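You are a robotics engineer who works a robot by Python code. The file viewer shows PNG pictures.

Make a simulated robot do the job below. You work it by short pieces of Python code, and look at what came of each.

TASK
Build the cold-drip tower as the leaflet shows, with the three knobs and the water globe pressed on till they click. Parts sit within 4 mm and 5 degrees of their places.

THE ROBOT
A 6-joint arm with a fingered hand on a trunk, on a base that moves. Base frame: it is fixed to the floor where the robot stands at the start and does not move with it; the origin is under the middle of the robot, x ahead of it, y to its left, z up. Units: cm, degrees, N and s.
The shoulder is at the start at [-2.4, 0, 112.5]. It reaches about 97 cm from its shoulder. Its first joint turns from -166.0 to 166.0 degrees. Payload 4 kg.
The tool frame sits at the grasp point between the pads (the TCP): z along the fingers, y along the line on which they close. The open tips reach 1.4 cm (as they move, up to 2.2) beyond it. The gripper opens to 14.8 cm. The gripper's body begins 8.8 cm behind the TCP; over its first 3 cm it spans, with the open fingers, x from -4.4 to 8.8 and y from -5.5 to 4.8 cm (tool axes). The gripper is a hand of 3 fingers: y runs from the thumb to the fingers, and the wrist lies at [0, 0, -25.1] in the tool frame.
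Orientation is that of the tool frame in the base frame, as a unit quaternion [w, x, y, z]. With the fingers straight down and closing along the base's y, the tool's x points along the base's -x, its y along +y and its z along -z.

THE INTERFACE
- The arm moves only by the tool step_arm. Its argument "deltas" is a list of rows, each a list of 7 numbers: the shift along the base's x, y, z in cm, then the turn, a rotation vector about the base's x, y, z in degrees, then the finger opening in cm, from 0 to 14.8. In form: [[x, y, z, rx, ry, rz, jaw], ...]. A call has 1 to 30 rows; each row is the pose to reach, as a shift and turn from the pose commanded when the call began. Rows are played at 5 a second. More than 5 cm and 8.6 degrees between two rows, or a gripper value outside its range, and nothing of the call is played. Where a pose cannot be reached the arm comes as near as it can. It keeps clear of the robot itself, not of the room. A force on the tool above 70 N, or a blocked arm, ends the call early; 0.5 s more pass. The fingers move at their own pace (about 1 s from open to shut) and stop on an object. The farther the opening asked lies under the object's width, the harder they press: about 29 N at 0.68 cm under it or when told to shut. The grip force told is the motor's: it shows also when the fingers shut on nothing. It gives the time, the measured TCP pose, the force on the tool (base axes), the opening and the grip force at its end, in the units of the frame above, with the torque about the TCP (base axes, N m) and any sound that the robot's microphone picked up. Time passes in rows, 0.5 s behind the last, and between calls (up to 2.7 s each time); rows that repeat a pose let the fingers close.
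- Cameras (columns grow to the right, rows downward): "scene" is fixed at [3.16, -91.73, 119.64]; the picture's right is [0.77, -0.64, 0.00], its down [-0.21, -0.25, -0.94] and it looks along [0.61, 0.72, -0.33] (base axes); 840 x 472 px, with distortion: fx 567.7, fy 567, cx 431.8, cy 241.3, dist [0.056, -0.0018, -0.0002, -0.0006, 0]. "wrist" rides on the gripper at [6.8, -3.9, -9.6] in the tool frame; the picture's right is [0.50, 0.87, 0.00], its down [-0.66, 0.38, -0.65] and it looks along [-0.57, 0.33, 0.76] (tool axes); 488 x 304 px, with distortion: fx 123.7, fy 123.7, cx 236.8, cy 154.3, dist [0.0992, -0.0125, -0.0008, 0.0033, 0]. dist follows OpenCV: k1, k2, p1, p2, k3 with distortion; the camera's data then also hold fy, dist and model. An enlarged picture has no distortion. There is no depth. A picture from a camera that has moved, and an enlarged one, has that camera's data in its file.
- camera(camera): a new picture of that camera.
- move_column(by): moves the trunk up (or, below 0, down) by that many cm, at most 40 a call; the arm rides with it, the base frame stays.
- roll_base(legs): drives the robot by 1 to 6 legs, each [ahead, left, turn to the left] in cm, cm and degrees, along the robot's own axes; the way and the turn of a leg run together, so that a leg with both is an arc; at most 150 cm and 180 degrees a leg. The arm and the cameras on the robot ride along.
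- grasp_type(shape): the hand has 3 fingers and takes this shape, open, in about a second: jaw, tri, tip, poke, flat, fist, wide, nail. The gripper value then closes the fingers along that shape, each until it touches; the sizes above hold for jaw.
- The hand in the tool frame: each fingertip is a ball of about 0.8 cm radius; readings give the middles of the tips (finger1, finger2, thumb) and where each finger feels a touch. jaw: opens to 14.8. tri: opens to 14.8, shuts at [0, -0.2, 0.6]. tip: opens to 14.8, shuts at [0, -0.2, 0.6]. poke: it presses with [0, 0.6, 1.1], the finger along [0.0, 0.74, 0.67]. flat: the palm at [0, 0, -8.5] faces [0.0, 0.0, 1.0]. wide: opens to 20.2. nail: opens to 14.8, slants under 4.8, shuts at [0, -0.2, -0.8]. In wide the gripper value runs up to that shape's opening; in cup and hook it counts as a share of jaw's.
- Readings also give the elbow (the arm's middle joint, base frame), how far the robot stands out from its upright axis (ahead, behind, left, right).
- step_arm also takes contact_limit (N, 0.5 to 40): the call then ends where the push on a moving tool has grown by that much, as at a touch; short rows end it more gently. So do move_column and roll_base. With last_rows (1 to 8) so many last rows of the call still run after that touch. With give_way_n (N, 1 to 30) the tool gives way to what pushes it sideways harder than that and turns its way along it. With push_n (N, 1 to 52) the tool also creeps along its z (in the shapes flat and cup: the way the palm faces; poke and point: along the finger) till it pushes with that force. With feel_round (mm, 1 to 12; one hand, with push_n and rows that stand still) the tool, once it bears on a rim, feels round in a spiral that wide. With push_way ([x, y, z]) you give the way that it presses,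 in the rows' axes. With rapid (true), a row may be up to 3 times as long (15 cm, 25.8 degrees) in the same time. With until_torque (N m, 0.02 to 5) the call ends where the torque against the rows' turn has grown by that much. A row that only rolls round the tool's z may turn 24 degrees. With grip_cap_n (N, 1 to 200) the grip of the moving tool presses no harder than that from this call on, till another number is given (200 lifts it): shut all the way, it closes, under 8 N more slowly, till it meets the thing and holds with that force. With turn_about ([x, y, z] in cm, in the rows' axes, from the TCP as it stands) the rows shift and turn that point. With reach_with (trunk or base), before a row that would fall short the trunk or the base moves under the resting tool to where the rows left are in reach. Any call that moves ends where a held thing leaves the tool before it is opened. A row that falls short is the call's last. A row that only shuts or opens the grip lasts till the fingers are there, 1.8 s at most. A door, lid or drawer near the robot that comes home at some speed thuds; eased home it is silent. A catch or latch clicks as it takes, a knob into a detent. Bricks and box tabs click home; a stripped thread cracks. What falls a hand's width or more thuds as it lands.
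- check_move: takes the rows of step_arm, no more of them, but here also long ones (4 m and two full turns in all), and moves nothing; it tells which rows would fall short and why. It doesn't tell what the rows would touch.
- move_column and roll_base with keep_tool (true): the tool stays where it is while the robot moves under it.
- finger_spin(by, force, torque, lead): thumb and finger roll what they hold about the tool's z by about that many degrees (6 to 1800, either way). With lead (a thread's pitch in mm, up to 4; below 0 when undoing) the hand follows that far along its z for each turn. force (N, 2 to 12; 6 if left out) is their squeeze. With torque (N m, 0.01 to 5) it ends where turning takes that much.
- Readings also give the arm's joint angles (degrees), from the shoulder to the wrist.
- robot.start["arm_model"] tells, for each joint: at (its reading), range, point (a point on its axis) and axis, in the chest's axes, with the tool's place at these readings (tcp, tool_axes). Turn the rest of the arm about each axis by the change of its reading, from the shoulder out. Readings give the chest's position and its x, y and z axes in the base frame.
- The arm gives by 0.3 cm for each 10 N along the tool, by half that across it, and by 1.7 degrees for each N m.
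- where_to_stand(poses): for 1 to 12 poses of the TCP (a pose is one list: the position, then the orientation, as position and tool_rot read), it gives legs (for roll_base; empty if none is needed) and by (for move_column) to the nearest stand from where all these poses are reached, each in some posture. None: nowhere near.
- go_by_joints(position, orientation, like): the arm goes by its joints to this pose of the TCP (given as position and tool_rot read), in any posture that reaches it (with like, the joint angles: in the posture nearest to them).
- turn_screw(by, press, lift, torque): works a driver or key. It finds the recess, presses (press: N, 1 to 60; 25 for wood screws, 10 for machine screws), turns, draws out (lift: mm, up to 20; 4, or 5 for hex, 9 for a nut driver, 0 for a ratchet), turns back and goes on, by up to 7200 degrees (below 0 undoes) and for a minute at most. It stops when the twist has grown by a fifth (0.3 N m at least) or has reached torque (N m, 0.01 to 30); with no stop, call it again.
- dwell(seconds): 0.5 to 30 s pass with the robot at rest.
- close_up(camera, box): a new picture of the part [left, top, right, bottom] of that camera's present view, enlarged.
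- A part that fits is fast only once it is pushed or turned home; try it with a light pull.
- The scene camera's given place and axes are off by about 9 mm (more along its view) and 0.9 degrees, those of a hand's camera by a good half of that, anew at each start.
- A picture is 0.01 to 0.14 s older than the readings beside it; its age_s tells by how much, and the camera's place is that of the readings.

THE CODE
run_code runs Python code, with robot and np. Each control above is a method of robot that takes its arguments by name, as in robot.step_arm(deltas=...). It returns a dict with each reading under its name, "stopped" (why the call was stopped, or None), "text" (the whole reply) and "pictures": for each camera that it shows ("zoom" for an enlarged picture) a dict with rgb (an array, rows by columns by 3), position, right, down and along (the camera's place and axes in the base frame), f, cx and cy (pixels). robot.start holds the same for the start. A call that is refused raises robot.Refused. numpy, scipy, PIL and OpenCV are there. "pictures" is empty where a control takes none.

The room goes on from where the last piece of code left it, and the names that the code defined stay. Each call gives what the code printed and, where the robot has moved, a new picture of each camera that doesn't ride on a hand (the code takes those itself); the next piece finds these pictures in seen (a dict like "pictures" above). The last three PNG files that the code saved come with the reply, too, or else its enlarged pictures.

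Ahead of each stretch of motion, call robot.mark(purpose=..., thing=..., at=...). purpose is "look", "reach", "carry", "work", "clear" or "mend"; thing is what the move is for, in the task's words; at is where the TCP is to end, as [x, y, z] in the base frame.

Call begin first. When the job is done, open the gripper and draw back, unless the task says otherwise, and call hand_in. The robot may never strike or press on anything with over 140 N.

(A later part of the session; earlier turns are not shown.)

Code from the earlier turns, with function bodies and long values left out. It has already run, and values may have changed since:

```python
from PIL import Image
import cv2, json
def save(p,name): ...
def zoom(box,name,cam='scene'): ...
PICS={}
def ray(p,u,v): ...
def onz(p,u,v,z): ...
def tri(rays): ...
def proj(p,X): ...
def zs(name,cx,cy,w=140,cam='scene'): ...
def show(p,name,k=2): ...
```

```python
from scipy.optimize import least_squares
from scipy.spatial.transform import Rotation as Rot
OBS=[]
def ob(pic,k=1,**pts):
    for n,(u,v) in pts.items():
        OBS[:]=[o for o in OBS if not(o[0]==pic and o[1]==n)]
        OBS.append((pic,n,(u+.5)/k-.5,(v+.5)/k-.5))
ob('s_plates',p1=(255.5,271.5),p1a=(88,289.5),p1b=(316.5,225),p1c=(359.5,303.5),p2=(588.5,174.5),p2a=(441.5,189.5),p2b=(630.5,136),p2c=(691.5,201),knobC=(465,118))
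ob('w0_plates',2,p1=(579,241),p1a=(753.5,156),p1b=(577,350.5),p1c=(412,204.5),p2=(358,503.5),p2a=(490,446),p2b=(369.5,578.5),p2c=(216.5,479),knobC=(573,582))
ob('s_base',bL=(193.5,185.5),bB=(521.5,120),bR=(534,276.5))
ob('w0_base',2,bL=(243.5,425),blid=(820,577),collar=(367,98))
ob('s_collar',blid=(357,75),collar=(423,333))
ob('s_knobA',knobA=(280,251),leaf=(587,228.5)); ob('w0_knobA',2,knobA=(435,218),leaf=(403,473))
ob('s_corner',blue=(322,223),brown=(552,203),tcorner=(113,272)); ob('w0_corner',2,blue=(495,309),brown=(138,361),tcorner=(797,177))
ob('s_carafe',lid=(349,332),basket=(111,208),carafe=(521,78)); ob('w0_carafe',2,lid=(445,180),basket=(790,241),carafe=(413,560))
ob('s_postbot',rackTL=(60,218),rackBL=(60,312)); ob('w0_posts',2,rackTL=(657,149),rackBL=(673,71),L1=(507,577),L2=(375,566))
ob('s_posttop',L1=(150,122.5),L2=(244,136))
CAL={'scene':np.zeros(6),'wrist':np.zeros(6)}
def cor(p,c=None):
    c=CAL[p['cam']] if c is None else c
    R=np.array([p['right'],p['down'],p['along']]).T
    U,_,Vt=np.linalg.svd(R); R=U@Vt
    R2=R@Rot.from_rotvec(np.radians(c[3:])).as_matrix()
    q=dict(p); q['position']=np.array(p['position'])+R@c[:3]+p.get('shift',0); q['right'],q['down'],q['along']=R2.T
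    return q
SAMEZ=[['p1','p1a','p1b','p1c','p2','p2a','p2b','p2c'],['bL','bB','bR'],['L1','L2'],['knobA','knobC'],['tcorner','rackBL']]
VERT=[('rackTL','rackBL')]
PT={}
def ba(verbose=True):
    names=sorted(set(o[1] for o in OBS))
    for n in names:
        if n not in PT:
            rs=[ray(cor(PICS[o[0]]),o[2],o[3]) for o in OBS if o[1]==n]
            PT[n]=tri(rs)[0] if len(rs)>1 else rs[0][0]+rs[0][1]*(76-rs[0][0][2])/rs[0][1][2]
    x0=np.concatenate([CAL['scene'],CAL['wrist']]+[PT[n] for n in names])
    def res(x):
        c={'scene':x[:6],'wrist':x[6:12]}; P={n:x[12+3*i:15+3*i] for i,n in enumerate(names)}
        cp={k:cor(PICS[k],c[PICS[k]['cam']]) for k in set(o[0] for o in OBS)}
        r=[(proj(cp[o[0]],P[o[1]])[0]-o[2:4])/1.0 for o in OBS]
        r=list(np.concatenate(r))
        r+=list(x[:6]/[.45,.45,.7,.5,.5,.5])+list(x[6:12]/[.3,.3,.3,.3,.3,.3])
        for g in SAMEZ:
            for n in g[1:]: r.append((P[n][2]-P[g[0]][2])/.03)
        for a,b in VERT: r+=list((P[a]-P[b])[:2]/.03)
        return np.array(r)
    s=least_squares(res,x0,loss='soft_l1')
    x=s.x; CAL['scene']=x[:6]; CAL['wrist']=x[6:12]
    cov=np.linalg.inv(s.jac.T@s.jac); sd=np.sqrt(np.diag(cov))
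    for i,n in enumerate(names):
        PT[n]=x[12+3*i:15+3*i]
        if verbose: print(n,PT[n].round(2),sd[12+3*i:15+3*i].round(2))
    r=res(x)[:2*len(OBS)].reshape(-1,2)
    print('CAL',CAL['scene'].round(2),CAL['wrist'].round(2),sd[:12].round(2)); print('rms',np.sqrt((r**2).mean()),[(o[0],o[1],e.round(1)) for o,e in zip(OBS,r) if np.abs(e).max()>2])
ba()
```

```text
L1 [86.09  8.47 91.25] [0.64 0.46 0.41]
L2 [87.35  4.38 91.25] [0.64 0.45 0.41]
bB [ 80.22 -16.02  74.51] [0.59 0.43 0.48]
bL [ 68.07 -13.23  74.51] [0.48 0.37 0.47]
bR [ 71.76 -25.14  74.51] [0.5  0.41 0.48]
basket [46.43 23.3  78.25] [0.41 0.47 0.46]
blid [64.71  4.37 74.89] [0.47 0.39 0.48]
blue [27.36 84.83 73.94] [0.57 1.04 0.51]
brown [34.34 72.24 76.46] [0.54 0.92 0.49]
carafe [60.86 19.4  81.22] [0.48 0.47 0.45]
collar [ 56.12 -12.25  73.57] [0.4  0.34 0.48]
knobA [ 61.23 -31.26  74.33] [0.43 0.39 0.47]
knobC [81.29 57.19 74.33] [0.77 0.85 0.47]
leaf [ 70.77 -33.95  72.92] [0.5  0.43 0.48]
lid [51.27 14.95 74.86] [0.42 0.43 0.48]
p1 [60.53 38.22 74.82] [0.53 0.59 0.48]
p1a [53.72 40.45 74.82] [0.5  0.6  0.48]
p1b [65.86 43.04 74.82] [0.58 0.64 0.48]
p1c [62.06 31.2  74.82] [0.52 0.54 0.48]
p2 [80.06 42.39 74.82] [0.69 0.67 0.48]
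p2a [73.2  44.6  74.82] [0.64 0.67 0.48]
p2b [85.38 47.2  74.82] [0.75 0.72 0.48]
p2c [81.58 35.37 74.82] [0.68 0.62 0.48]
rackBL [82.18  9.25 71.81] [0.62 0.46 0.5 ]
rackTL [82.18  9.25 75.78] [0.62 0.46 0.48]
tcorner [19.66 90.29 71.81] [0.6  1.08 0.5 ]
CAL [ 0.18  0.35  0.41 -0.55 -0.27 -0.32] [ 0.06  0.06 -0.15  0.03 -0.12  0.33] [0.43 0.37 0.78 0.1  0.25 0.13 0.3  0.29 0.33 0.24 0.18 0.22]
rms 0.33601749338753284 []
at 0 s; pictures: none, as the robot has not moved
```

```python
def P_(n): return cor(PICS[n])
def onplane(p,u,v,X0):
    # vertical plane through X0 facing the camera
    o,d=ray(p,u,v); n=(np.array(X0)-o); n[2]=0; n/=np.linalg.norm(n)
    return o+d*((np.array(X0)-o)@n)/(d@n)
def rz(pic,X0,*uvs,k=1):
    p=P_(pic); out=[]
    for u,v in uvs:
        X=onplane(p,(u+.5)/k-.5,(v+.5)/k-.5,X0); n=(np.array(X0)-p['position']); n[2]=0; n/=np.linalg.norm(n)
        out.append((round(float((X-X0)@np.array([n[1],-n[0],0])),2),round(float(X[2]),2)))
    return out
B=(PT['bL']+PT['bB']+PT['bR'])/3; print('base',B,[ (np.linalg.norm(PT[n]-B).round(2),np.degrees(np.arctan2(*(PT[n]-B)[1::-1])).round(1)) for n in ['bL','bB','bR']])
for q in ['p1','p2']: print(q,[(np.linalg.norm(PT[q+n]-PT[q]).round(2),np.degrees(np.arctan2(*(PT[q+n]-PT[q])[1::-1])).round(1)) for n in 'abc'])
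print('base',rz('s_base',B,(123,195),(712,205),(291,192),(541,196),(123,262)),rz('s_base',PT['bL'],(174,185),(213,185)))
print('plate1',rz('s_plates',PT['p1'],(46,293),(461,258),(231,272),(281,271),(47,315)),rz('s_plates',PT['p1a'],(75,290),(101,289)))
print('plate2',rz('s_plates',PT['p2'],(403,187),(773,168),(566,175),(611,174),(404,206)),rz('s_plates',PT['p2a'],(429,190),(454,189)))
print('carafe',rz('s_carafe',PT['carafe'],(450,82),(592,74),(452,150),(594,142),(423,213),(636,197),(429,312),(640,298)))
print('basket',rz('s_carafe',PT['basket'],(23,216),(199,203),(44,213),(178,204),(42,240),(185,232),(62,378),(194,366)))
print('lid',rz('s_carafe',PT['lid'],(320,334),(378,330),(328,376),(375,373),(283,382),(423,374),(284,399),(423,391)))
print('collar',rz('s_collar',PT['collar'],(331,337),(515,331),(333,368),(515,360),(358,335),(488,332)))
print('knobA',rz('s_knobA',PT['knobA'],(235,295),(326,295),(235,310),(242,268),(319,268),(249,336),(311,336),(267,251),(293,251)))
print('L1',rz('s_posttop',PT['L1'],(125,123),(175,123),(137,90),(162,90),(150,64),(138,79),(145,65),(155,65)),rz('s_postbot',PT['L1'],(124,203),(172,204),(124,167)))
zr=PT['rackTL'][2]
for n,uv in dict(L1=(148,203),L2=(239,222),L3=(333,241),S1=(435,264),S2=(540,286),S3=(650,310),cyl=(713,218),globe=(326,149),valve=(532,184),rackTR=(683,353),rackBack=(300,110)).items(): print(n,onz(P_('s_postbot'),*uv,zr).round(2))
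zt=PT['rackBL'][2]
for n,uv in dict(e1=(0,338),e2=(380,468)).items(): print(n,onz(P_('s_collar'),*uv,zt).round(2))
for n,uv in dict(leafL=(513,326),leafR=(793,443),back=(330,198),back2=(840,283)).items(): print(n,onz(P_('s0'),*uv,zt).round(2))
save(PICS['s_knobs'],'z1.png')
```

```text
base [ 73.34888793 -18.13191071  74.50578995] [(np.float64(7.2), np.float64(137.1)), (np.float64(7.19), np.float64(17.1)), (np.float64(7.19), np.float64(-102.8))]
p1 [(np.float64(7.17), np.float64(161.8)), (np.float64(7.19), np.float64(42.1)), (np.float64(7.18), np.float64(-77.8))]
p2 [(np.float64(7.21), np.float64(162.1)), (np.float64(7.17), np.float64(42.1)), (np.float64(7.19), np.float64(-77.8))]
base [(-9.51, 74.05), (9.52, 74.34), (-4.04, 74.34), (4.04, 74.47), (-9.52, 71.65)] [(-0.63, 74.52), (0.63, 74.52)]
plate1 [(-8.95, 74.6), (9.03, 74.7), (-1.06, 74.89), (1.09, 74.76), (-9.01, 73.58)] [(-0.55, 74.86), (0.53, 74.79)]
plate2 [(-8.96, 74.6), (9.06, 74.73), (-1.09, 74.84), (1.1, 74.79), (-8.98, 73.63)] [(-0.6, 74.82), (0.59, 74.8)]
carafe [(-2.55, 81.24), (2.61, 81.23), (-2.67, 78.6), (2.53, 78.57), (-3.9, 76.21), (3.96, 76.28), (-3.98, 72.25), (3.88, 72.2)]
basket [(-2.96, 78.29), (3.03, 78.11), (-2.25, 78.32), (2.3, 78.15), (-2.42, 77.32), (2.44, 77.07), (-2.31, 72.01), (2.26, 71.89)]
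lid [(-1.0, 74.88), (0.97, 74.83), (-0.86, 73.28), (0.74, 73.22), (-2.4, 73.21), (2.38, 73.01), (-2.42, 72.57), (2.34, 72.36)]
collar [(-2.79, 73.57), (2.82, 73.51), (-2.77, 72.52), (2.8, 72.52), (-1.97, 73.6), (1.99, 73.51)]
knobA [(-1.21, 72.91), (1.29, 73.02), (-1.2, 72.44), (-1.03, 73.76), (1.08, 73.84), (-0.8, 71.65), (0.92, 71.72), (-0.36, 74.31), (0.35, 74.34)]
L1 [(-0.96, 91.25), (0.97, 91.25), (-0.5, 92.54), (0.46, 92.54), (0.0, 93.55), (-0.46, 92.96), (-0.19, 93.51), (0.19, 93.51)] [(-1.0, 75.78), (0.93, 75.74), (-1.0, 77.29)]
L1 [86.06  8.48 75.78]
L2 [87.35  4.39 75.78]
L3 [88.68  0.36 75.78]
S1 [89.9  -4.07 75.78]
S2 [91.23 -8.33 75.78]
S3 [ 92.51 -12.71  75.78]
cyl [102.27  -7.08  75.78]
globe [96.44  9.29 75.78]
valve [99.79  0.49 75.78]
rackTR [ 90.14 -16.47  75.78]
rackBack [99.35 14.18 75.78]
e1 [47.59 -1.02 71.81]
e2 [ 52.05 -15.9   71.81]
leafL [ 71.05 -32.66  71.81]
leafR [ 75.53 -74.62  71.81]
back [89.06 61.18 71.81]
back2 [136.19 -61.27  71.81]
at 0 s; pictures: z1.png
```

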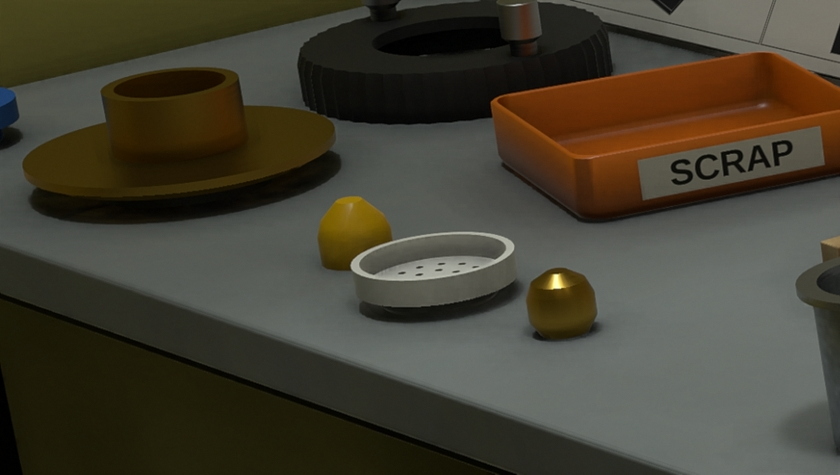

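```python
print('strainer',onz(P_('s_knobs'),433,255,73.5),'knobB',onz(P_('s_knobs'),561,271,74.33),'yellow',onz(P_('s_knobs'),350,199,74.6))
R0=np.diag([-1.,1,-1])
def Rt(psi,tilt=0,taz=0):
    # yaw psi; optional tilt of the fingers towards azimuth taz
    R=Rot.from_euler('z',psi,degrees=True)*Rot.from_matrix(R0)
    if tilt: R=Rot.from_rotvec(np.radians(tilt)*np.array([np.sin(np.radians(taz)),-np.cos(np.radians(taz)),0]))*R
    return R
def quat(R):
    x,y,z,w=R.as_quat(); return [float(w),float(x),float(y),float(z)]
def pose(X,psi,**k): return [float(a) for a in X]+quat(Rt(psi,**k))
G=dict(carafe=(60.9,19.4,80.5),collar=(56.1,-12.2,73.6),base=(73.3,-18.1,83),S3=(92.5,-12.7,86),L1=(86.1,8.5,90),cyl=(102.3,-7.1,83),globe=(96.4,9.3,85),valve=(99.8,.5,78),p1=(60.5,38.2,75),p2=(80,42.4,75),knobC=(81.3,57.2,73.7),top=(73.3,-18.1,122),knobA=(61.2,-31.3,73.7),strainer=(37,44,73.6))
for names in [['carafe','collar','base','S3','L1','p1','top'],['cyl'],['knobC'],['p2'],['top'],['cyl','globe','valve','p2','knobC','top','knobA','collar','strainer']]:
    r=robot.where_to_stand(poses=[pose(G[n],-10) for n in names]); print(names,r['text'])
```

```text
strainer [38.4032342  50.29957786 73.5       ] knobB [41.02824872 42.62548002 74.33      ] yellow [37.07436645 56.32448341 74.6       ]
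['carafe', 'collar', 'base', 'S3', 'L1', 'p1', 'top'] legs: [[37.5, 0.0, 0.0]]
by: 0.0
['cyl'] legs: [[45.0, -15.0, 0.0], [0.0, 0.0, 15.0]]
by: 0.0
['knobC'] legs: [[30.0, 37.5, 0.0], [0.0, 0.0, 15.0]]
by: 0.0
['p2'] legs: [[30.0, 22.5, 0.0]]
by: 0.0
['top'] legs: [[30.0, -15.0, 0.0]]
by: 0.0
['cyl', 'globe', 'valve', 'p2', 'knobC', 'top', 'knobA', 'collar', 'strainer'] legs: None
by: None
at 0 s; pictures: scene
```

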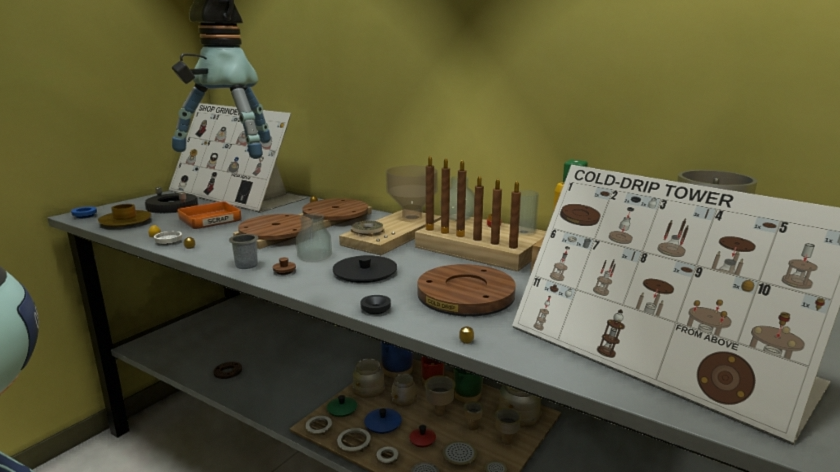

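```python
p0=np.array(robot.start['position'])
for x,z in [(60,75),(66,75),(70,75),(75,75),(80,75),(85,75),(90,75),(70,85),(80,85),(60,122),(55,122),(50,125)]:
    r=robot.check_move(deltas=[[x-p0[0],0-p0[1],z-p0[2],0,0,0,10]]); print(x,z,r['text'])
print(r.keys())
```

```text
60 75 every row is in reach
fingertips at the last pose, as now bent (base frame): [[53.0, 4.1, 74.4], [67.2, 4.1, 74.4], [60.1, -8.2, 74.4]]
66 75 every row is in reach
fingertips at the last pose, as now bent (base frame): [[59.0, 4.1, 74.4], [73.2, 4.1, 74.4], [66.1, -8.2, 74.4]]
70 75 would fall short: row 1 (row 1: the arm is stretched; short by 1.3 cm and 0.0 degrees; no clear posture reaches the last pose from here; it does with the base 10.0 cm ahead and 0.0 to the left; it does with the tool turned by [21.0, -21.0, 0.0] degrees about the base axes; with reach_with the robot looks for a place from which the rows are in reach)
fingertips at the last pose, as now bent (base frame): [[63.0, 4.1, 74.4], [77.2, 4.1, 74.4], [70.1, -8.2, 74.4]]
75 75 would fall short: row 1 (row 1: the arm is stretched; short by 7.0 cm and 0.0 degrees; no clear posture reaches the last pose from here; it does with the base 20.0 cm ahead and 0.0 to the left; it does with the tool turned by [0.0, -30.0, 0.0] degrees about the base axes; with reach_with the robot looks for a place from which the rows are in reach)
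fingertips at the last pose, as now bent (base frame): [[68.0, 4.1, 74.4], [82.2, 4.1, 74.4], [75.1, -8.2, 74.4]]
80 75 would fall short: row 1 (row 1: the arm is stretched; short by 12.4 cm and 0.0 degrees; no clear posture reaches the last pose from here; it does with the base 20.0 cm ahead and 0.0 to the left; with reach_with the robot looks for a place from which the rows are in reach)
fingertips at the last pose, as now bent (base frame): [[73.0, 4.1, 74.4], [87.2, 4.1, 74.4], [80.1, -8.2, 74.4]]
85 75 would fall short: row 1 (row 1: the arm is stretched; short by 17.7 cm and 0.0 degrees; no clear posture reaches the last pose from here; it does with the base 30.0 cm ahead and 0.0 to the left; with reach_with the robot looks for a place from which the rows are in reach)
fingertips at the last pose, as now bent (base frame): [[78.0, 4.1, 74.4], [92.2, 4.1, 74.4], [85.1, -8.2, 74.4]]
90 75 would fall short: row 1 (row 1: the arm is stretched; short by 22.8 cm and 0.0 degrees; no clear posture reaches the last pose from here; it does with the base 30.0 cm ahead and 0.0 to the left; with reach_with the robot looks for a place from which the rows are in reach)
fingertips at the last pose, as now bent (base frame): [[83.0, 4.1, 74.4], [97.2, 4.1, 74.4], [90.1, -8.2, 74.4]]
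70 85 would fall short: row 1 (row 1: the arm is stretched; short by 0.3 cm and 0.0 degrees; another posture of the arm reaches the last pose; with reach_with the robot looks for a place from which the rows are in reach)
fingertips at the last pose, as now bent (base frame): [[63.0, 4.1, 84.4], [77.2, 4.1, 84.4], [70.1, -8.2, 84.4]]
80 85 would fall short: row 1 (row 1: the arm is stretched; short by 11.0 cm and 0.0 degrees; no clear posture reaches the last pose from here; it does with the base 20.0 cm ahead and 0.0 to the left; with reach_with the robot looks for a place from which the rows are in reach)
fingertips at the last pose, as now bent (base frame): [[73.0, 4.1, 84.4], [87.2, 4.1, 84.4], [80.1, -8.2, 84.4]]
60 122 every row is in reach
fingertips at the last pose, as now bent (base frame): [[53.0, 4.1, 121.4], [67.2, 4.1, 121.4], [60.1, -8.2, 121.4]]
55 122 every row is in reach
fingertips at the last pose, as now bent (base frame): [[48.0, 4.1, 121.4], [62.2, 4.1, 121.4], [55.1, -8.2, 121.4]]
50 125 every row is in reach
fingertips at the last pose, as now bent (base frame): [[43.0, 4.1, 124.4], [57.2, 4.1, 124.4], [50.1, -8.2, 124.4]]
dict_keys(['stopped', 'text', 'every row is in reach', 'fingertips at the last pose, as now bent (base frame)', 'pictures'])
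at 0 s; pictures: scene
```

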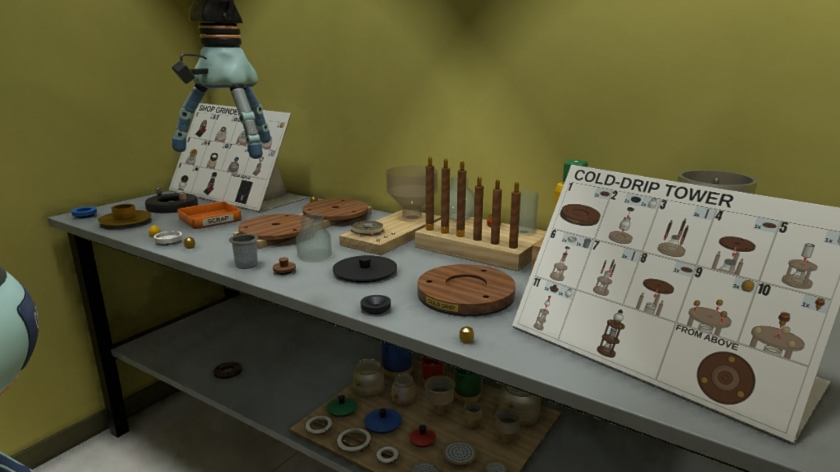

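```python
U=np.array([np.cos(np.radians(17)),np.sin(np.radians(17)),0]); V=np.array([-U[1],U[0],0])
def uv(X): X=np.array(X); return np.array([X@U,X@V,X[2]]).round(1)
def xy(u,v,z=0): return u*U+v*V+np.array([0,0,z])
X,e=tri([ray(P_('s0'),354,438),ray(P_('w0'),665/3,301/3)]); print('ring on shelf',uv(X),e)
print('leg foot',uv(onz(P_('s0'),120,437,0)))
for z in [20,25,30,35]: print(z,'shelf edge',uv(onz(P_('s0'),112,351,z)),uv(onz(P_('s0'),300,465,z)))
print('spot',onz(P_('w0'),280,0,0),onz(P_('w0'),280,0,20))
zoom([0,230,400,472],'z1.png'); zs('tmp',280,25,160,'wrist'); show(PICS['tmp'],'z2.png')
for n,X in dict(a=(100,-7,83),b=(96,9,85),c=(90,25,80),d=(105,-20,80),e=(110,-20,80)).items():
    r=robot.where_to_stand(poses=[pose(X,10)]); print(X,r['legs'],r['by'], uv([r['legs'][0][0],r['legs'][0][1],0]) if r['legs'] else None)
```

```text
ring on shelf [ 56.8 -14.8  32.7] [np.float64(0.20873362496128087), np.float64(0.20873362496128708)]
leg foot [48.8 74.9  0. ]
20 shelf edge [59.  91.8 20. ] [54.2  0.6 20. ]
25 shelf edge [54.9 82.7 25. ] [50.3 -3.9 25. ]
30 shelf edge [50.7 73.6 30. ] [46.4 -8.4 30. ]
35 shelf edge [46.6 64.5 35. ] [ 42.5 -12.9  35. ]
spot [ 7.46435732 11.17294841  0.        ] [11.78419696  8.82555123 20.        ]
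(100, -7, 83) [[45.0, -15.0, 0.0], [0.0, 0.0, 15.0]] 0.0 [ 38.6 -27.5   0. ]
(96, 9, 85) [[37.5, 7.5, 0.0]] 0.0 [38.1 -3.8  0. ]
(90, 25, 80) [[37.5, 7.5, 0.0]] 0.0 [38.1 -3.8  0. ]
(105, -20, 80) [[52.5, -37.5, 0.0], [0.0, 0.0, 15.0]] 0.0 [ 39.2 -51.2   0. ]
(110, -20, 80) [[52.5, -37.5, 0.0], [0.0, 0.0, 15.0]] 0.0 [ 39.2 -51.2   0. ]
at 0 s; pictures: scene, z1.png, z2.png
```

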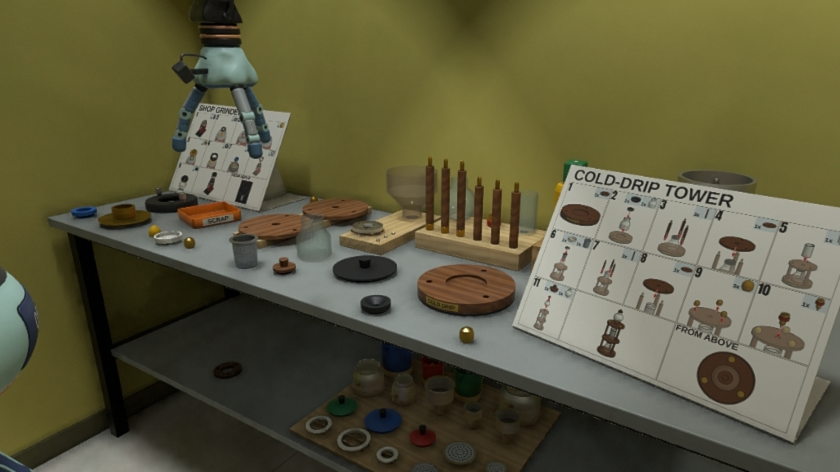

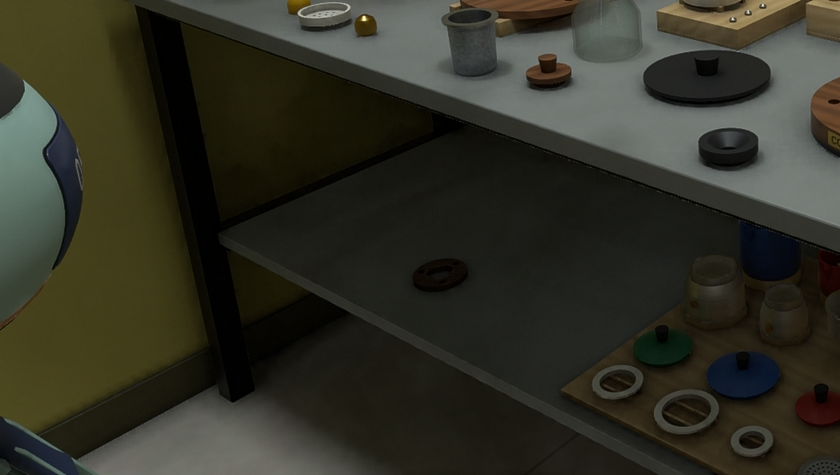

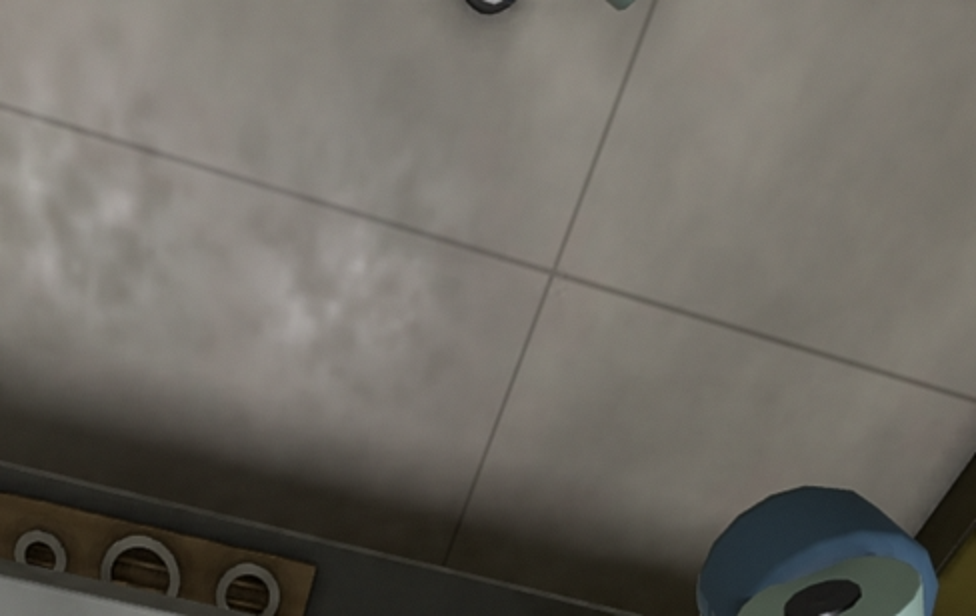

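```python
LOG=[]
ST={}
def upd(r):
    global ST
    if 'position' in r:
        ST=r; LOG.append({k:v for k,v in r.items() if k!='pictures'})
    return r
def curR():
    w,x,y,z=ST['tool_rot']; return Rot.from_quat([x,y,z,w])
def curP(): return np.array(ST['position'],float)
def psi_now():
    m=curR().as_matrix(); return np.degrees(np.arctan2(-m[0,1],m[1,1]))
def brief(r=None):
    r=r or ST
    m=curR().as_matrix()
    print('t',r['t'],'P',r['position'],'psi %.1f'%psi_now(),'zax',m[:2,2].round(3),'F',r['contact_force'],'M',r['moment'],'w',r['grip_width'],'gf',r['grasp_force'],'stopped',r['stopped'])
    known={'stopped','text','t','position','tool_rot','contact_force','moment','grip_width','grasp_force','shape','fingertips','joint angles','elbow','trunk travel left (down, up)','robot x, y, heading','stands out','chest position','chest axes','pictures'}
    for k in r:
        if k not in known: print('  ',k,':',r[k])
upd(dict(robot.start))
robot.mark(purpose='reach',thing='carafe',at=[60.9,19.4,80.6])
T=xy(27,-13); a=np.radians(-8.5)
leg=[float(T[0]*np.cos(a)-T[1]*np.sin(a)),float(T[0]*np.sin(a)+T[1]*np.cos(a)),17]
print(T,leg)
r=upd(robot.roll_base(legs=[leg])); print(r['text'])
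r=robot.camera(camera='wrist'); w1=r['pictures']['wrist']; w1['cam']='wrist'; PICS['w1']=w1
print(curR().inv().apply(w1['position']-curP()))
show(w1,'z1.png',3)
```

```text
[29.62106057 -4.5379258   0.        ] [28.624950655456693, -8.86635212320543, 17]
t: 1.9
position: [66.12, 8.24, 102.62]
tool_rot: [-0.002, -0.147, 0.989, -0.001]
contact_force: [1.3, 0.0, -0.4]
moment: [-0.01, 0.03, -0.02]
grip_width: 14.77
grasp_force: 0.0
shape: jaw
fingertips: [[7.08, 4.05, 0.58], [-7.06, 4.18, 0.6], [-0.04, -8.26, 0.67]]
joint angles: [-2.7, 6.3, 0.0, 117.8, -0.5, 48.4, -87.0]
elbow: [39.05, -1.39, 148.07]
trunk travel left (down, up): [-27.5, 4.2]
robot x, y, heading: [29.55, -4.79, 16.9]
stands out: [46.9, 27.6, 34.0, 26.0]
chest position: [24.6, -6.26, 112.93]
chest axes: [[0.948, 0.2887, -0.1342], [-0.2912, 0.9567, 0.0012], [0.1287, 0.038, 0.991]]
[ 6.65842462 -3.97020005 -9.77627194]
at 2 s; pictures: scene, z1.png
```

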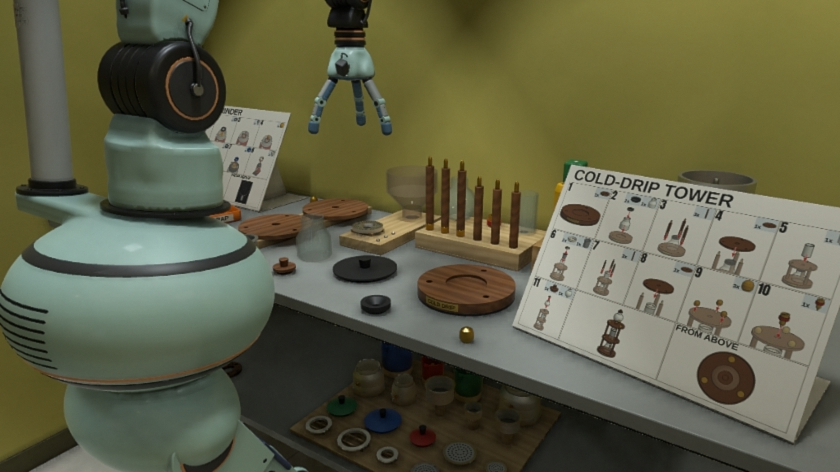

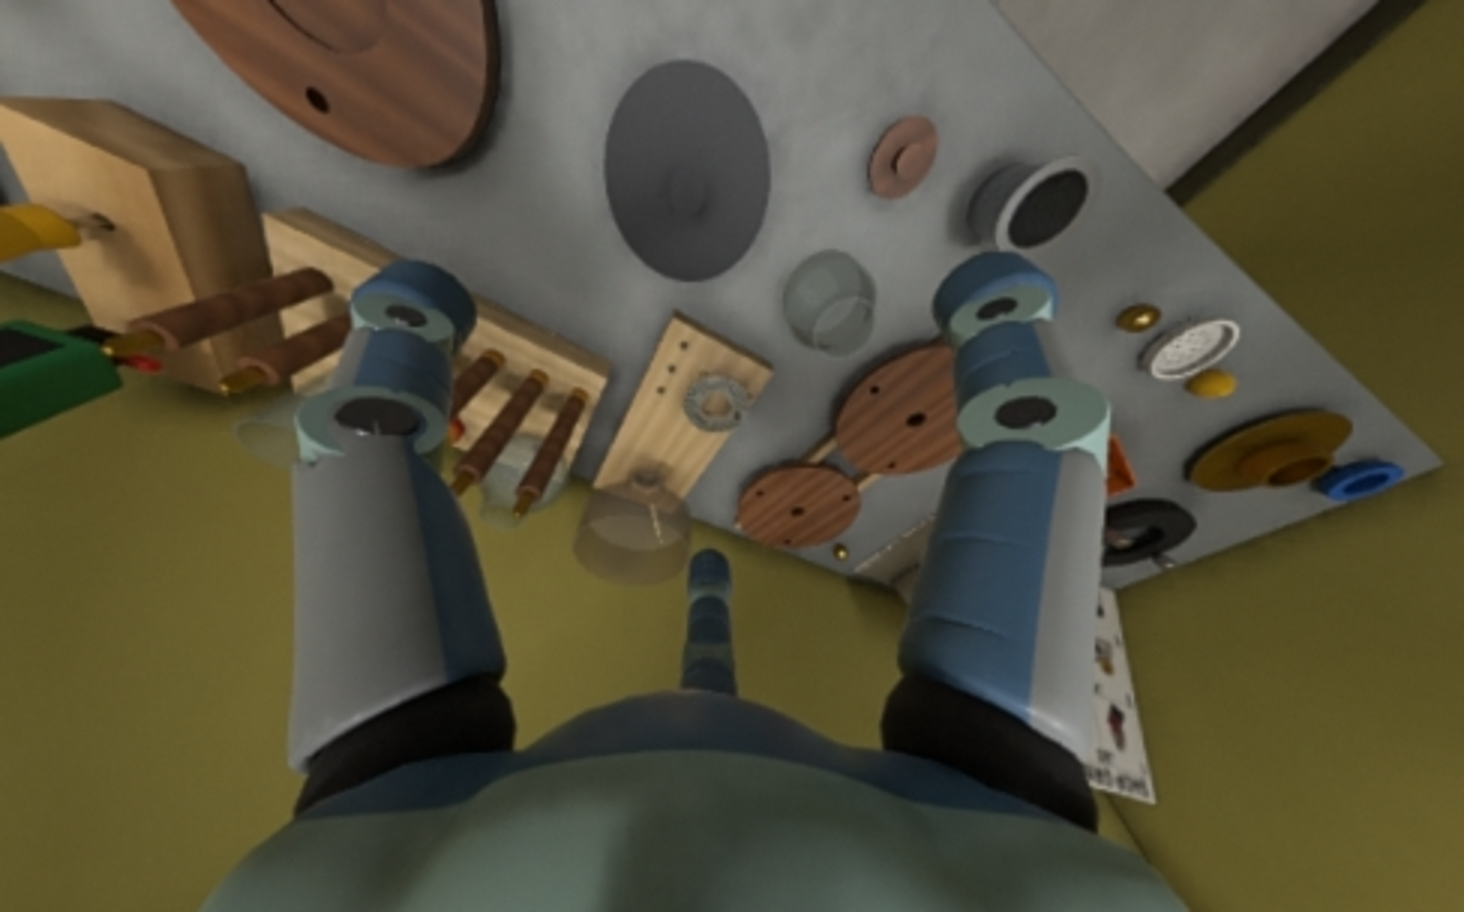

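```python
from scipy.ndimage import map_coordinates, gaussian_filter
def snap(name,cam='wrist'):
    p=robot.camera(camera=cam)['pictures'][cam]; p['cam']=cam; PICS[name]=p; p['tcp']=curP(); return p
def aim(name,full,X,w=None):
    p=PICS[full]; u,v=proj(cor(p),X)[0]
    q=zs(name,u,v,w or (82 if p['cam']=='wrist' else 140),p['cam']); q['tcp']=curP(); return q
def circ(C,r,n=72,a=None):
    a=np.linspace(0,2*np.pi,n,endpoint=False) if a is None else a
    return np.array(C)+np.stack([r*np.cos(a),r*np.sin(a),0*a],1)
def fitcirc(pic,C,r,ws=(10,5,3),sign=0,fixr=False,arange=None,n=90):
    p=P_(pic); im=gaussian_filter(p['rgb'].astype(float),(0.8,0.8,0)); H,W=im.shape[:2]
    C=np.array(C,float); a=np.linspace(0,2*np.pi,n,endpoint=False) if arange is None else np.radians(np.linspace(*arange,n))
    for w in ws:
        q=proj(p,circ(C,r,a=a)); t=proj(p,circ(C,r,a=a+1e-3))-q; t/=np.linalg.norm(t,axis=1)[:,None]
        nn=np.stack([t[:,1],-t[:,0]],1); o=proj(p,circ(C,r*1.01,a=a))-q; nn*=np.sign((nn*o).sum(1))[:,None]
        s=np.arange(-w-1,w+1.01,.25); S=q[:,None,:]+s[None,:,None]*nn[:,None,:]
        ok=(S[...,0].min(1)>1)&(S[...,0].max(1)<W-2)&(S[...,1].min(1)>1)&(S[...,1].max(1)<H-2)
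        pr=np.stack([map_coordinates(im[...,c],[S[...,1],S[...,0]],order=1) for c in range(3)],-1)
        d=pr[:,8:]-pr[:,:-8]; g=np.linalg.norm(d,axis=2) if sign==0 else sign*d.sum(2)
        i=g.argmax(1); gm=g.max(1); E=q+s[4:-4][i][:,None]*nn; ok&=(gm>3)&(i>0)&(i<g.shape[1]-1)
        if ok.sum()<8: return None
        def res(x):
            qq=proj(p,circ([x[0],x[1],C[2]],r if fixr else x[2],a=a[ok])); return np.append(((qq-E[ok])*nn[ok]).sum(1),(x[2]-r)*.01)
        so=least_squares(res,[C[0],C[1],r],loss='cauchy',f_scale=max(.5,w/6)); C[:2]=so.x[:2]; r=r if fixr else so.x[2]
    e=res(so.x)[:-1]
    return dict(C=C,r=r,inl=(np.abs(e)<1).sum()/n,uv=proj(p,C)[0],E=E[ok])
def over(pic,circles=(),pts=(),k=None,E=None):
    p=P_(pic); k=k or (2 if p['cam']=='wrist' else 1)
    im=cv2.resize(p['rgb'],None,fx=k,fy=k,interpolation=cv2.INTER_CUBIC).copy()
    for C,r in circles:
        for u,v in proj(p,circ(C,r,48)): cv2.circle(im,(int(round((u+.5)*k-.5)),int(round((v+.5)*k-.5))),1,(0,255,0),-1)
    for X in pts:
        u,v=proj(p,X)[0]; cv2.drawMarker(im,(int(round((u+.5)*k-.5)),int(round((v+.5)*k-.5))),(255,0,255),cv2.MARKER_CROSS,9,1)
    return im
def sheet(ims,name,cols=2):
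    h=max(i.shape[0] for i in ims); w=max(i.shape[1] for i in ims); rows=-(-len(ims)//cols)
    S=np.zeros((rows*h,min(cols,len(ims))*w,3),np.uint8)
    for j,i in enumerate(ims): S[(j//cols)*h:(j//cols)*h+i.shape[0],(j%cols)*w:(j%cols)*w+i.shape[1]]=i
    Image.fromarray(S).save(name)
RAD=dict(p1=1.08,p2=1.08,p1a=.58,p1b=.58,p1c=.58,p2a=.58,p2b=.58,p2c=.58,bL=.63,bB=.63,bR=.63,lid=1.0,basket=2.27,collar=2.8,carafe=2.58,blid=1.3,blue=2.0,brown=2.6)
def meas(pic,names,add=True,**k):
    cs=[]
    for n in names:
        kk=dict(k)
        if n[0]=='p' or n in('bL','bB','bR','basket','blue','brown'): kk.setdefault('sign',1)
        f=fitcirc(pic,PT[n],RAD[n],**kk)
        if f is None: print(pic,n,'none'); continue
        print(pic,n,'d',(f['C']-PT[n])[:2].round(2),'r %.2f inl %.2f'%(f['r'],f['inl']))
        if add and f['inl']>.55: ob(pic,1,**{n:f['uv']})
        cs.append((f['C'],f['r']))
    return over(pic,cs)
aim('w1_plates','w1',(PT['p1']+PT['p2'])/2); aim('w1_bB','w1',PT['bB']); aim('w1_basket','w1',(PT['lid']+PT['basket'])/2,100); aim('w1_carafe','w1',PT['carafe']); aim('w1_corner','w1',PT['blue']); aim('w1_posts','w1',PT['L1']-[0,0,7]); aim('w1_knobB','w1',[39,48,73]); aim('w1_S3','w1',[92,-11,86],120)
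ims=[meas('w1_plates',['p1','p1b','p1c','p2','p2a','p2b','p2c']),meas('w1_bB',['bB']),meas('w1_basket',['lid','basket']),meas('w1_corner',['blue','brown'])]
sheet(ims,'z1.png')
sheet([over('w1_carafe',[(PT['carafe'],2.58)]),over('w1_posts',[(PT['L1'],.97),(PT['L2'],.97)],[PT['rackTL'],PT['rackBL']]),over('w1_knobB',pts=[[41.03,42.63,74.33],[38.4,50.3,73.5]]),over('w1_S3',pts=[[92.5,-12.7,87.5]])],'z2.png')
```

```text
w1_plates p1 d [ 0.19 -0.18] r 1.06 inl 1.00
w1_plates p1b d [ 0.19 -0.18] r 0.53 inl 1.00
w1_plates p1c none
w1_plates p2 d [ 0.15 -0.17] r 1.05 inl 1.00
w1_plates p2a d [ 0.19 -0.17] r 0.53 inl 1.00
w1_plates p2b d [ 0.16 -0.16] r 0.52 inl 1.00
w1_plates p2c d [ 0.15 -0.16] r 0.52 inl 1.00
w1_bB bB d [ 0.18 -0.1 ] r 0.61 inl 1.00
w1_basket lid d [ 0.2  -0.26] r 0.99 inl 0.92
w1_basket basket d [ 0.37 -0.05] r 2.27 inl 1.00
w1_corner blue d [ 0.17 -0.13] r 1.78 inl 1.00
w1_corner brown d [-0.    0.12] r 2.47 inl 0.47
at 2 s; pictures: z1.png, z2.png
```

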